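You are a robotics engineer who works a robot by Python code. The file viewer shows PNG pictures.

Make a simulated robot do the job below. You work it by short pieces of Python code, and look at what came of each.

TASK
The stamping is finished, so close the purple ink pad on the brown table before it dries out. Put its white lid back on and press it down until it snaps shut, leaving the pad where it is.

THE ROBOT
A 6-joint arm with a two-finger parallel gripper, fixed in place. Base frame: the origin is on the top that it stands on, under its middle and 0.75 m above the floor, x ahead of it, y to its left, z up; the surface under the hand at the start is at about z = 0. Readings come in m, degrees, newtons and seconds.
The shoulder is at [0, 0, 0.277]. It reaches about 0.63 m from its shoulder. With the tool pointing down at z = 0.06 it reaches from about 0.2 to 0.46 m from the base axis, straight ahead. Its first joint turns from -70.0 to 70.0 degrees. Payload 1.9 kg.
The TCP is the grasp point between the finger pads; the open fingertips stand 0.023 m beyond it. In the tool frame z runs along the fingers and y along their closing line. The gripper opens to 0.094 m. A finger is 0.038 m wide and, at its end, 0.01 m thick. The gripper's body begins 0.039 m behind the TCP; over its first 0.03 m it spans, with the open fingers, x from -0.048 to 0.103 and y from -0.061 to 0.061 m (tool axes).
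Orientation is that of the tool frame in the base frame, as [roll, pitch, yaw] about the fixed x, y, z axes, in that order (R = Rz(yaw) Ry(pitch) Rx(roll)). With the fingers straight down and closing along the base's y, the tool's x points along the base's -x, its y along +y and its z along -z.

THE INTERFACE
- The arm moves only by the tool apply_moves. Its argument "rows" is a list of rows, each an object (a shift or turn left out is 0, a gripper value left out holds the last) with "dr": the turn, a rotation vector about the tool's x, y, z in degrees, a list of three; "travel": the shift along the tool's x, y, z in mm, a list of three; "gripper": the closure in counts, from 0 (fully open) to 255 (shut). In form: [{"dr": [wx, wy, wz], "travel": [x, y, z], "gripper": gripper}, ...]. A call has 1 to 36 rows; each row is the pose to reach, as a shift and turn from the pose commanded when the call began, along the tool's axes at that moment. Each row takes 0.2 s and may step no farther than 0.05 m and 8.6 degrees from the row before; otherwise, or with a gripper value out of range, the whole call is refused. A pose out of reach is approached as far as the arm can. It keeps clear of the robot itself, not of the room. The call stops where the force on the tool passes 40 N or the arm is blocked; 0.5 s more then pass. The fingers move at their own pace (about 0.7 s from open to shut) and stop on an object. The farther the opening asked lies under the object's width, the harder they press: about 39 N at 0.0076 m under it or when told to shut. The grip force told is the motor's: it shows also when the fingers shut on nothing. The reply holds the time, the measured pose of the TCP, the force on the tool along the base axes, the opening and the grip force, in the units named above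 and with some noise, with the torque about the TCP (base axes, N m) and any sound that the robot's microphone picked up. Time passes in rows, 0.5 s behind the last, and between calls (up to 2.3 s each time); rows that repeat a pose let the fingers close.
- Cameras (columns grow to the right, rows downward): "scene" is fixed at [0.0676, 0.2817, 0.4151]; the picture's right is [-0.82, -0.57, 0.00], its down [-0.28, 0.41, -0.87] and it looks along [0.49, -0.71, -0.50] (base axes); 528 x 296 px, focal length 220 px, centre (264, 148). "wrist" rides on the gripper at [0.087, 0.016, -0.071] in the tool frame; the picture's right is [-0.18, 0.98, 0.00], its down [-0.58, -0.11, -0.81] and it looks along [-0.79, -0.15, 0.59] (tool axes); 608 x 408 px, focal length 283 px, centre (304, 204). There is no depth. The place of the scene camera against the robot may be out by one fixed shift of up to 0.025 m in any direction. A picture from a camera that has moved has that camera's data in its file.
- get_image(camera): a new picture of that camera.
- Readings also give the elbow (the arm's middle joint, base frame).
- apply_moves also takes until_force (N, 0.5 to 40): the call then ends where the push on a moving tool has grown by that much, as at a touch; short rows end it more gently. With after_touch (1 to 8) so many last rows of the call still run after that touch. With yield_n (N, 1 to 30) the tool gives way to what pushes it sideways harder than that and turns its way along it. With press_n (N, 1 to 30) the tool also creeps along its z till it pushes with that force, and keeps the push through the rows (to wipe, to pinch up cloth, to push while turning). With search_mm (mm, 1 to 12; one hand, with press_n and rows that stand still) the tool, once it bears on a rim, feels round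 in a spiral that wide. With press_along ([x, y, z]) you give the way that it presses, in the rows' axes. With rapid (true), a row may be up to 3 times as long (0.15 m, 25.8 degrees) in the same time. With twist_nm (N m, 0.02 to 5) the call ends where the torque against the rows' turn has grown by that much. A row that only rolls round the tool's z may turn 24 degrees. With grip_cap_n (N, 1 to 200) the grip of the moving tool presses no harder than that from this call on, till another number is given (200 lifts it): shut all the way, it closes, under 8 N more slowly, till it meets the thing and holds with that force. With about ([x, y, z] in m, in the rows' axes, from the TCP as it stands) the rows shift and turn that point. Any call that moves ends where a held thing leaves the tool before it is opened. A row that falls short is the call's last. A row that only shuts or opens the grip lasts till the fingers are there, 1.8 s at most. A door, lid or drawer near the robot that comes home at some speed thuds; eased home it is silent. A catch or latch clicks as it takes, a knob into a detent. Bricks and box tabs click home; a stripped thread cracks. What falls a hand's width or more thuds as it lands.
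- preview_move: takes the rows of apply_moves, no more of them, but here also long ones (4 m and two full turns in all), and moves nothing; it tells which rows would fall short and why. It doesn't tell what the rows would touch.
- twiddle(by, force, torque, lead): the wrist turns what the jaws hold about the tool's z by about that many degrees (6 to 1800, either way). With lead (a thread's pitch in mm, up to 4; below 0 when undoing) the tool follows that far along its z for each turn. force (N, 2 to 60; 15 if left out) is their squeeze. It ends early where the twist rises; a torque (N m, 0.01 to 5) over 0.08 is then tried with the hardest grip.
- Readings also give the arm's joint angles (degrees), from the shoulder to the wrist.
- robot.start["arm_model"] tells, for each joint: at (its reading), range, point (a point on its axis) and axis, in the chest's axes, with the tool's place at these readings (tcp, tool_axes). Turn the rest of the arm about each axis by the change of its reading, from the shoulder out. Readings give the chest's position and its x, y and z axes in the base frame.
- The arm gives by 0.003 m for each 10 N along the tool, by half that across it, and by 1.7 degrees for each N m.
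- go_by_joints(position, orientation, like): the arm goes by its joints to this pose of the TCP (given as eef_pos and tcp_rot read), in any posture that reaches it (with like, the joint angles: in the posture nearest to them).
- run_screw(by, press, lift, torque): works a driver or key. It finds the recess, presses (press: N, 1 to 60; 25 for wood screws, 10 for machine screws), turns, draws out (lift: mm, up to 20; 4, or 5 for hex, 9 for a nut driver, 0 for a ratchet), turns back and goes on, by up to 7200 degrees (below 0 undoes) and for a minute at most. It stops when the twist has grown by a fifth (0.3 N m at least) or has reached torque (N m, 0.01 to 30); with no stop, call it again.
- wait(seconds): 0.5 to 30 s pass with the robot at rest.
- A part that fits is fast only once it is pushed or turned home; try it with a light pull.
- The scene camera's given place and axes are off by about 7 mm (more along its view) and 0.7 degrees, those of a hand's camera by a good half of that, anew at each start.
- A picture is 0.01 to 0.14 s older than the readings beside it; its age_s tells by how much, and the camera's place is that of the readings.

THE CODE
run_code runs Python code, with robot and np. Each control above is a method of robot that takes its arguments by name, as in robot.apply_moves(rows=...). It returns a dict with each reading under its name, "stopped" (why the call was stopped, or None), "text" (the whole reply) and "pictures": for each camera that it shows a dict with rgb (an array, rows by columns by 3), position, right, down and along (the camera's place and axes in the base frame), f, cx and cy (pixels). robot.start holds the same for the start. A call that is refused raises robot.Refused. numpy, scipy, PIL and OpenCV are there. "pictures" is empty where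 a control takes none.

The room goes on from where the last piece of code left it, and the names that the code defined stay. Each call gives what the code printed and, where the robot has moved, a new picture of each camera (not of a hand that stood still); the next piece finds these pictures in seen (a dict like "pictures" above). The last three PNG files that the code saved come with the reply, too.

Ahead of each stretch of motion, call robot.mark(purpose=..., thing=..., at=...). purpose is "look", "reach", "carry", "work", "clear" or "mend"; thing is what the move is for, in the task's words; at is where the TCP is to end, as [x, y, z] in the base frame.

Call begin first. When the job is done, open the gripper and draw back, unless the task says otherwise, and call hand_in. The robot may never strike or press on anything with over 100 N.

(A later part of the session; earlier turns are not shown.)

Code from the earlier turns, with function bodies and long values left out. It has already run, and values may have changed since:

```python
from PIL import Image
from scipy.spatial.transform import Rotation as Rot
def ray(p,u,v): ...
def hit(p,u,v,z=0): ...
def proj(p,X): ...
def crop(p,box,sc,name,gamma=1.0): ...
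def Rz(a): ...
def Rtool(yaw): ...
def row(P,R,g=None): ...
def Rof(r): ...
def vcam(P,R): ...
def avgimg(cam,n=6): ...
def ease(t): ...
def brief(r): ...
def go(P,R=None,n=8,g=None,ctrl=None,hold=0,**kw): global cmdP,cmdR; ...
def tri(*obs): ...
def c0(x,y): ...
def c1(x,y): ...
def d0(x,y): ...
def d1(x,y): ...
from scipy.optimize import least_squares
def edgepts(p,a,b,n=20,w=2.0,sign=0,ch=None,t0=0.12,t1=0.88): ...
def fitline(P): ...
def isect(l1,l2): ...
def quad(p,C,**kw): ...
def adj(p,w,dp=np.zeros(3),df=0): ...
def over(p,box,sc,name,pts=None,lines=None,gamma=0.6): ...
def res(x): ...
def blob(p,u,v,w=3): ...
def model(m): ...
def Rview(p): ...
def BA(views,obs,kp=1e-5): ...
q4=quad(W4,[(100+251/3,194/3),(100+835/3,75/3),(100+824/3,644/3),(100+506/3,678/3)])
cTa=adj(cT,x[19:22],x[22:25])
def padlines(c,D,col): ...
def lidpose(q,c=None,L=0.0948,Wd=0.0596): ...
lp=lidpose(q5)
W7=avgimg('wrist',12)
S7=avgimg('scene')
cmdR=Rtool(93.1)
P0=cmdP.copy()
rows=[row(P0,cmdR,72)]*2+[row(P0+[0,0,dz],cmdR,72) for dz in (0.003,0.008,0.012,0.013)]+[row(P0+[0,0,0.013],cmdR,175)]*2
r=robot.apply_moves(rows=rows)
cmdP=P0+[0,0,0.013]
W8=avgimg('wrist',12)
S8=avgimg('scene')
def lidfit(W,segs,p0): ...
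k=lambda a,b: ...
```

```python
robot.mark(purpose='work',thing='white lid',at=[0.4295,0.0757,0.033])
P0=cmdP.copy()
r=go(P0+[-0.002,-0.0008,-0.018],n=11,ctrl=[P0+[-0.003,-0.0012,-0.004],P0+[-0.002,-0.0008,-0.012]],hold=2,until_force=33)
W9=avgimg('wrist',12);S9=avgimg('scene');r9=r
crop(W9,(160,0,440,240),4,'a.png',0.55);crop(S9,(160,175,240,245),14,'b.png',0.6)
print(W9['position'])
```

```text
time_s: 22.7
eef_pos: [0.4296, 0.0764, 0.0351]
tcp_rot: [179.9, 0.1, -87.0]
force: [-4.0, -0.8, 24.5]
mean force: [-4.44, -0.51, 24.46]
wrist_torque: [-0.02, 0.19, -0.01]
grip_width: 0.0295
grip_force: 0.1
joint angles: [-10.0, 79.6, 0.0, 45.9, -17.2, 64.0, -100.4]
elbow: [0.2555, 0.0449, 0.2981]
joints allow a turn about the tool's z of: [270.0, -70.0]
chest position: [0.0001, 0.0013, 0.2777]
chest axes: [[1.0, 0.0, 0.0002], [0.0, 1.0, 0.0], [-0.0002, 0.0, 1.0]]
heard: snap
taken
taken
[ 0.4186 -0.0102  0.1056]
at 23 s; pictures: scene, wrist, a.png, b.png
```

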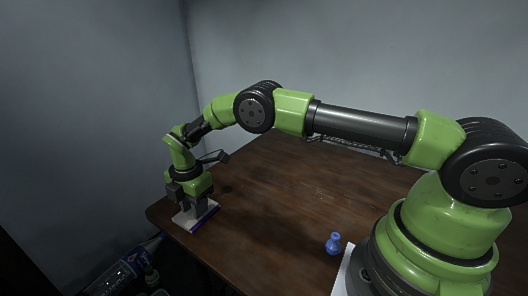

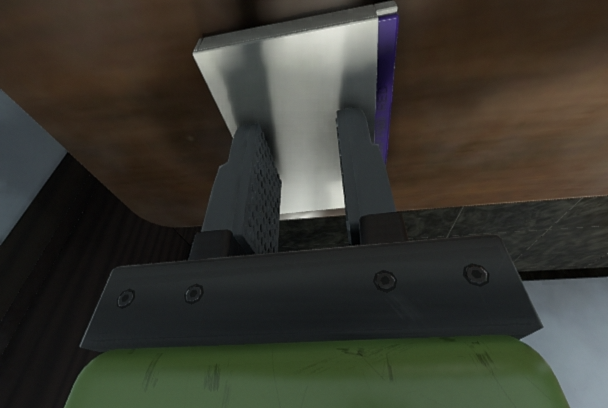

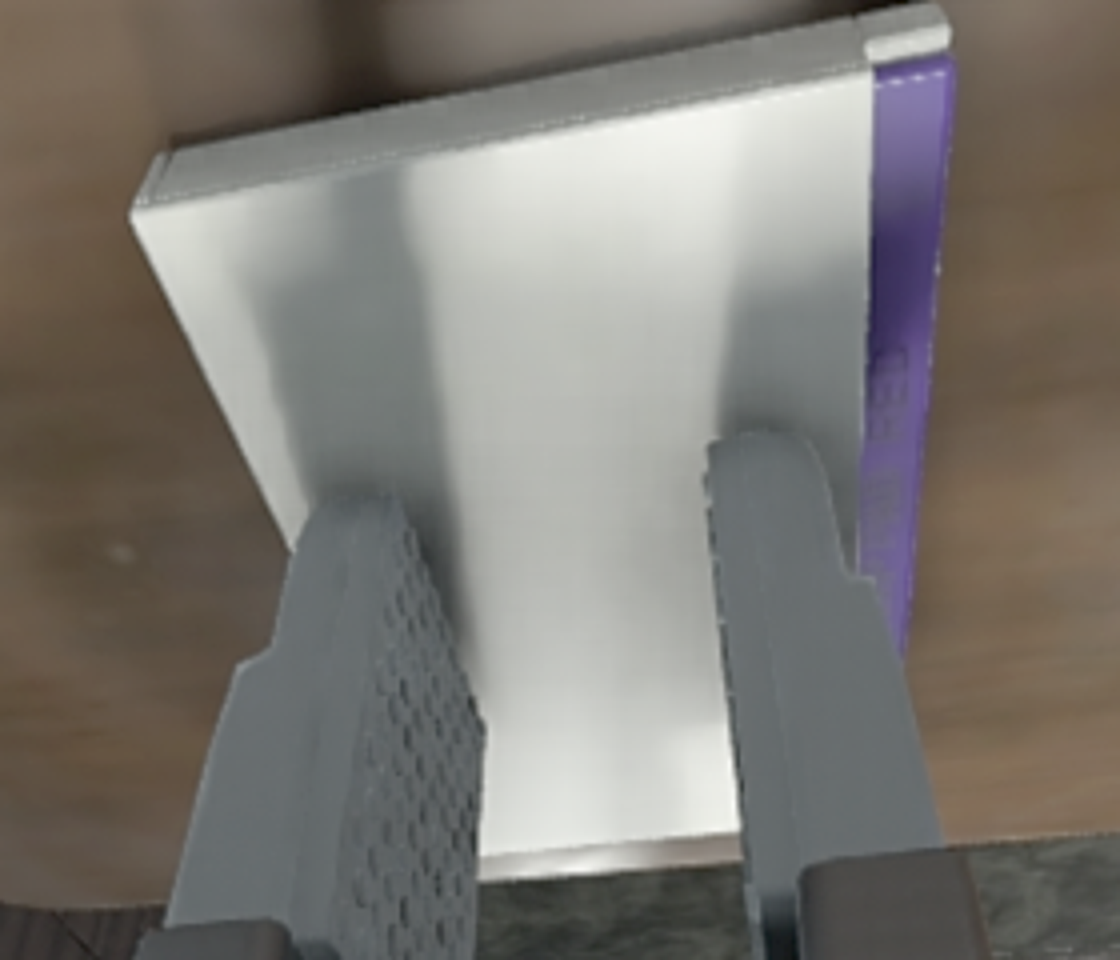

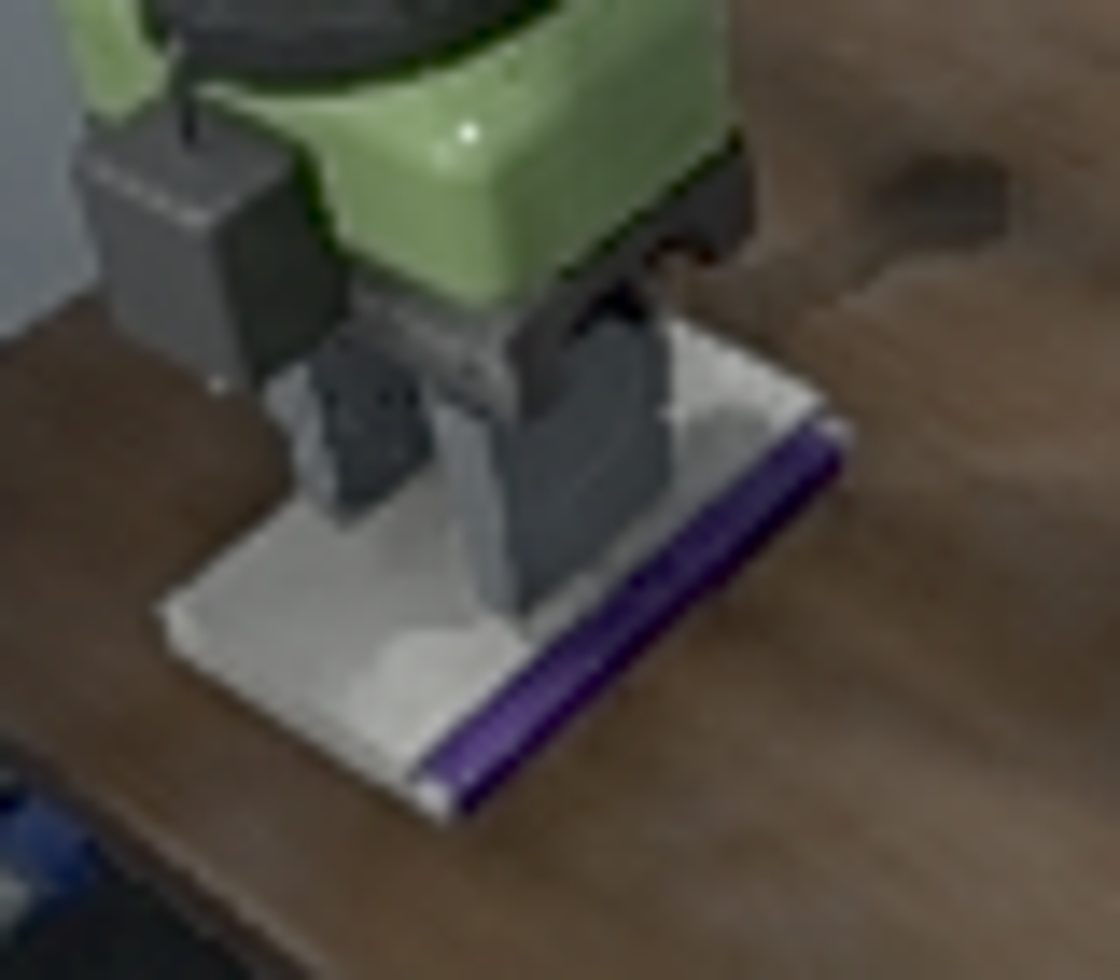

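```python
end=np.array([0.42,0.04,0.135])
robot.mark(purpose='clear',thing='purple ink pad',at=end.tolist())
P0=cmdP.copy();pts=[P0,P0+[0,0,0.075],end];rows=[];n=9
for i in range(1,n+1):
    t=ease(i/n);P=(1-t)**2*pts[0]+2*t*(1-t)*pts[1]+t*t*pts[2]
    rows.append(row(P,cmdR,175 if i<6 else 0))
r=robot.apply_moves(rows=rows);brief(r);cmdP=end
W10=avgimg('wrist',12);S10=avgimg('scene')
crop(W10,(190,0,410,170),6,'a.png',0.7);crop(S10,(160,180,235,245),16,'b.png',0.6)
```

```text
time_s: 25.0
eef_pos: [0.4196, 0.0408, 0.1344]
tcp_rot: [-179.9, 0.1, -86.8]
force: [-0.1, -0.2, -0.2]
wrist_torque: [0.0, 0.02, -0.01]
grip_width: 0.094
grip_force: 0.0
joint angles: [-5.4, 60.1, 0.0, 60.9, -18.9, 69.3, -106.8]
elbow: [0.2338, 0.0202, 0.3834]
joints allow a turn about the tool's z of: [280.0, -60.0]
chest position: [0.0001, 0.0013, 0.2777]
chest axes: [[1.0, 0.0, 0.0], [0.0, 1.0, 0.0], [0.0, 0.0, 1.0]]
taken
taken
at 25 s; pictures: scene, wrist, a.png, b.png
```

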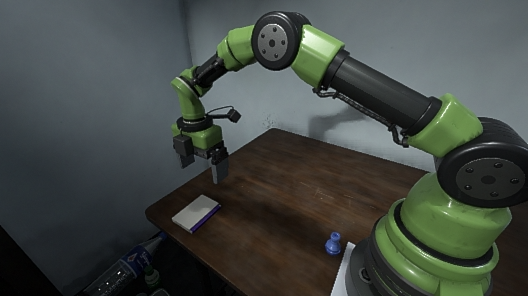

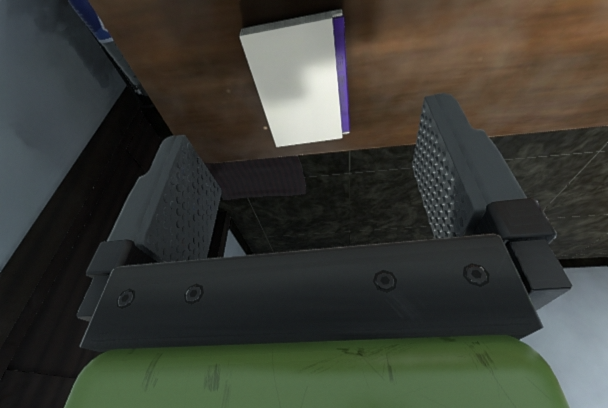

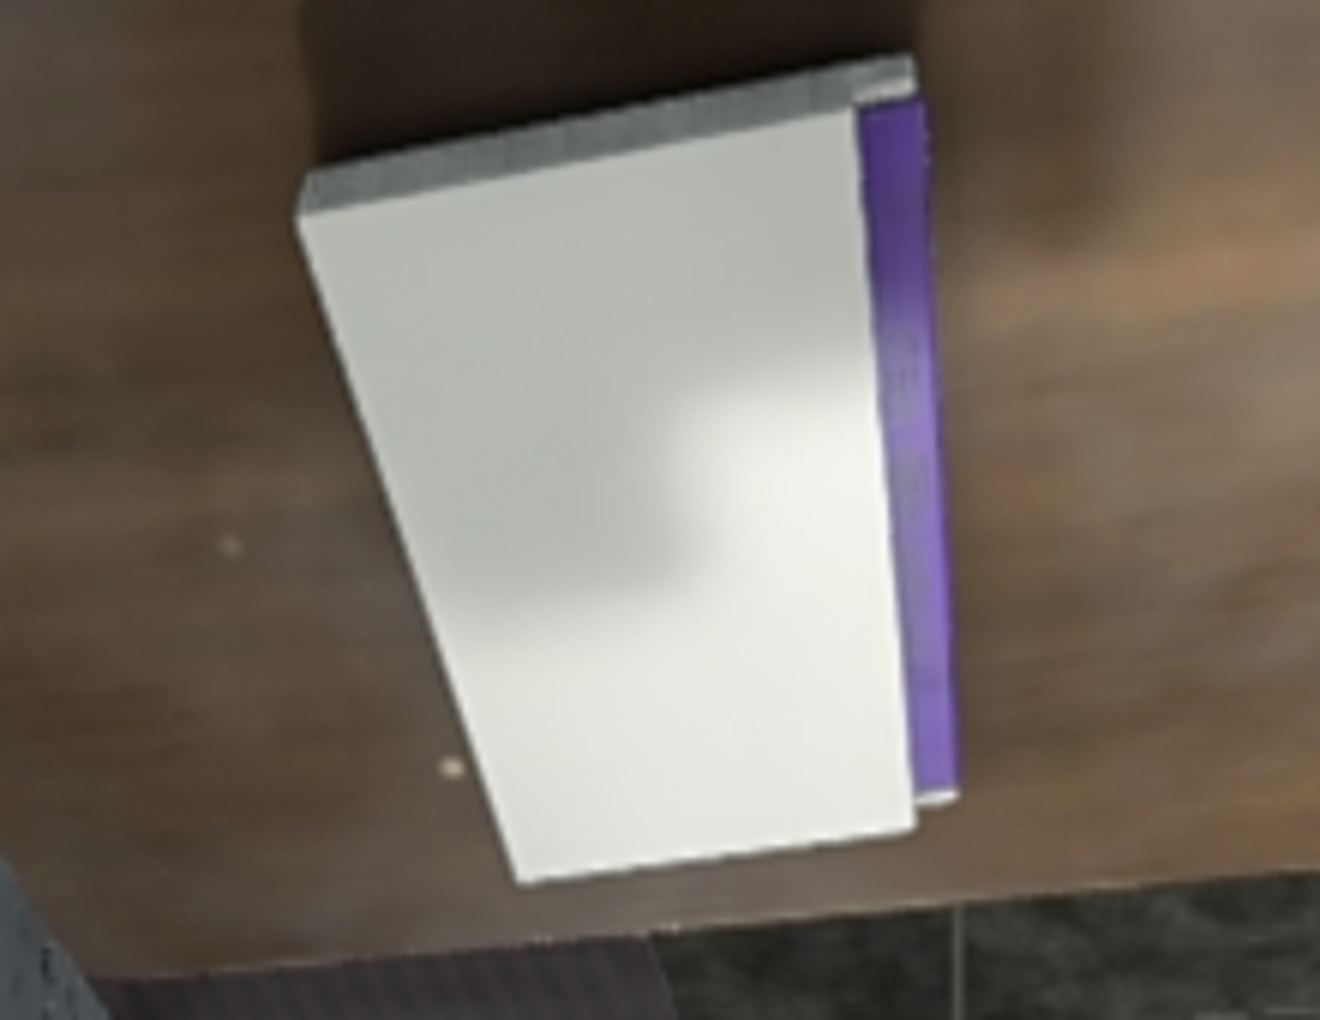

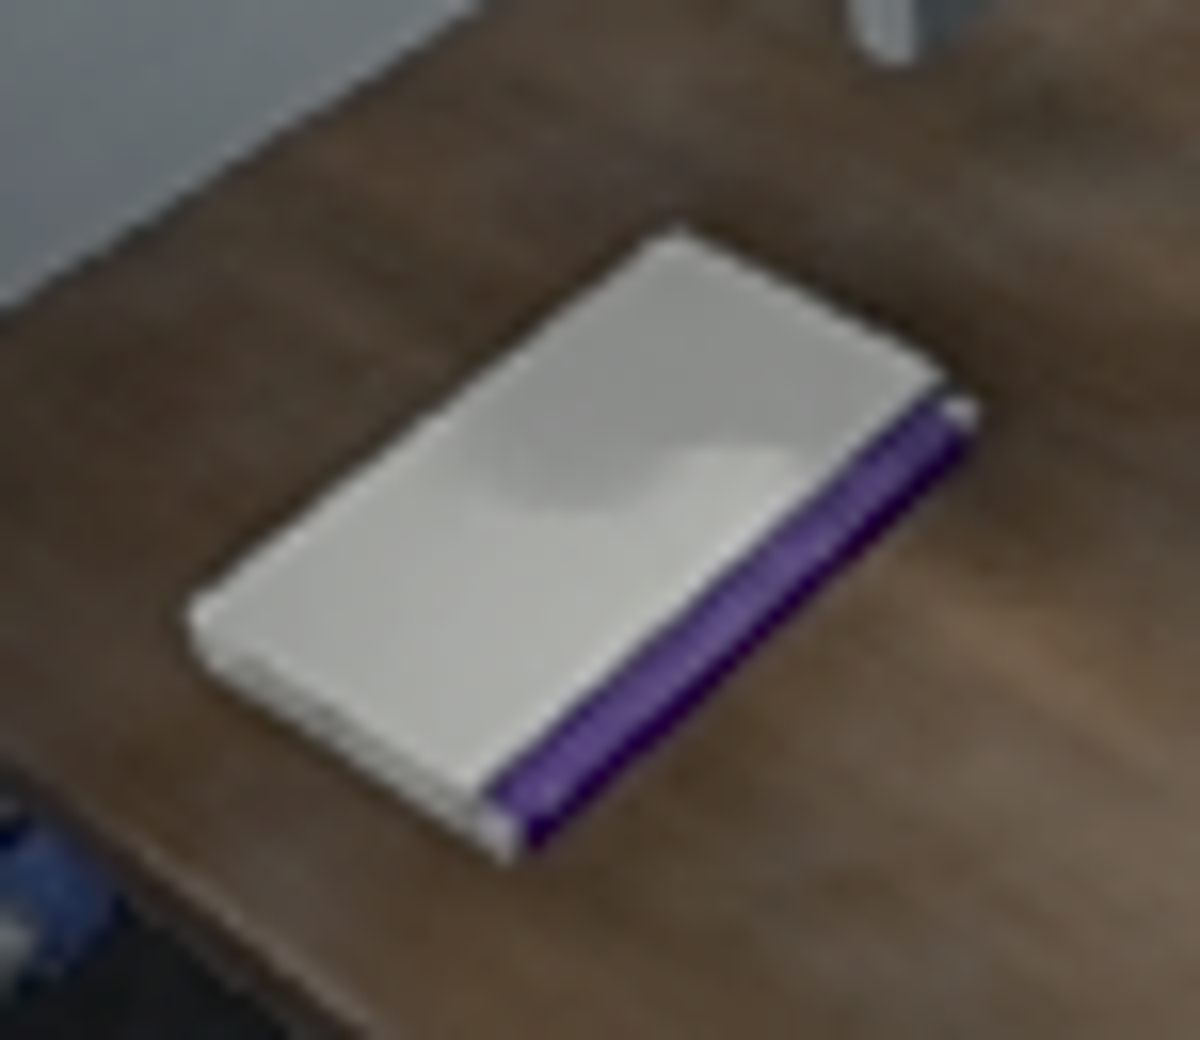

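```python
S11=avgimg('scene',12)
im=Image.new('RGB',(1620,700))
for i,S in enumerate((S8,S9,S11)):
    im.paste(crop(S,(168,203,198,238),18,'a.png',0.6),(540*i,0))
    e=edgepts(S,(173,221.5),(190,233),ch=[0,1,0],n=14,w=2);e2=edgepts(S,(191,229.5),(196,225),ch=[0,1,0],n=8,w=2);e3=edgepts(S,(210,211.5),(218,204),ch=[0,1,0],n=8,w=2)
    print(e.mean(0).round(2),e2.mean(0).round(2),e3.mean(0).round(2))
im.save('a.png')
```

```text
taken
[181.64 227.04] [192.69 226.35] [213.82 207.55]
[181.49 227.26] [192.82 226.49] [214.02 207.77]
[181.72 226.93] [192.88 226.56] [214.01 207.76]
at 25 s; pictures: a.png
```

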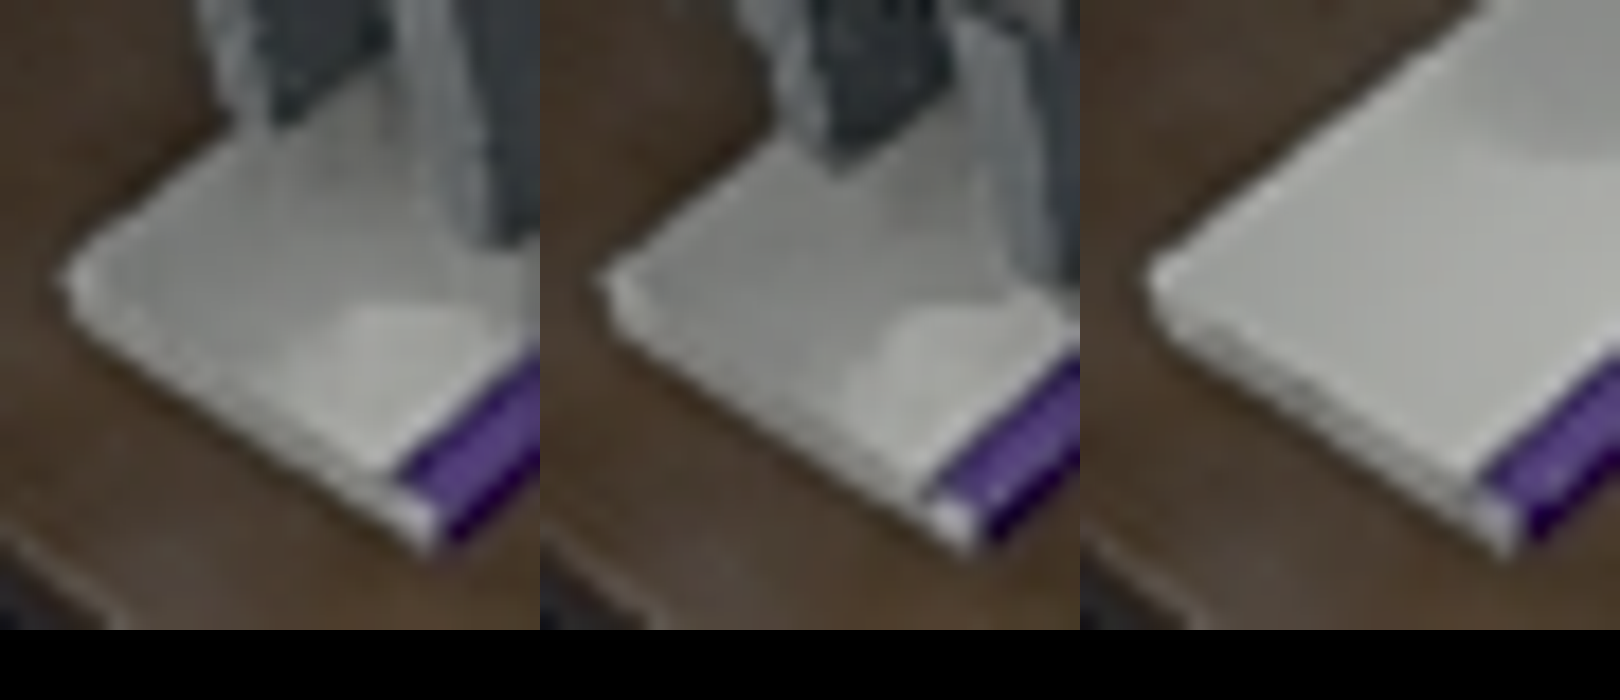

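Request:
hand_in()

```text
Handed in.
```

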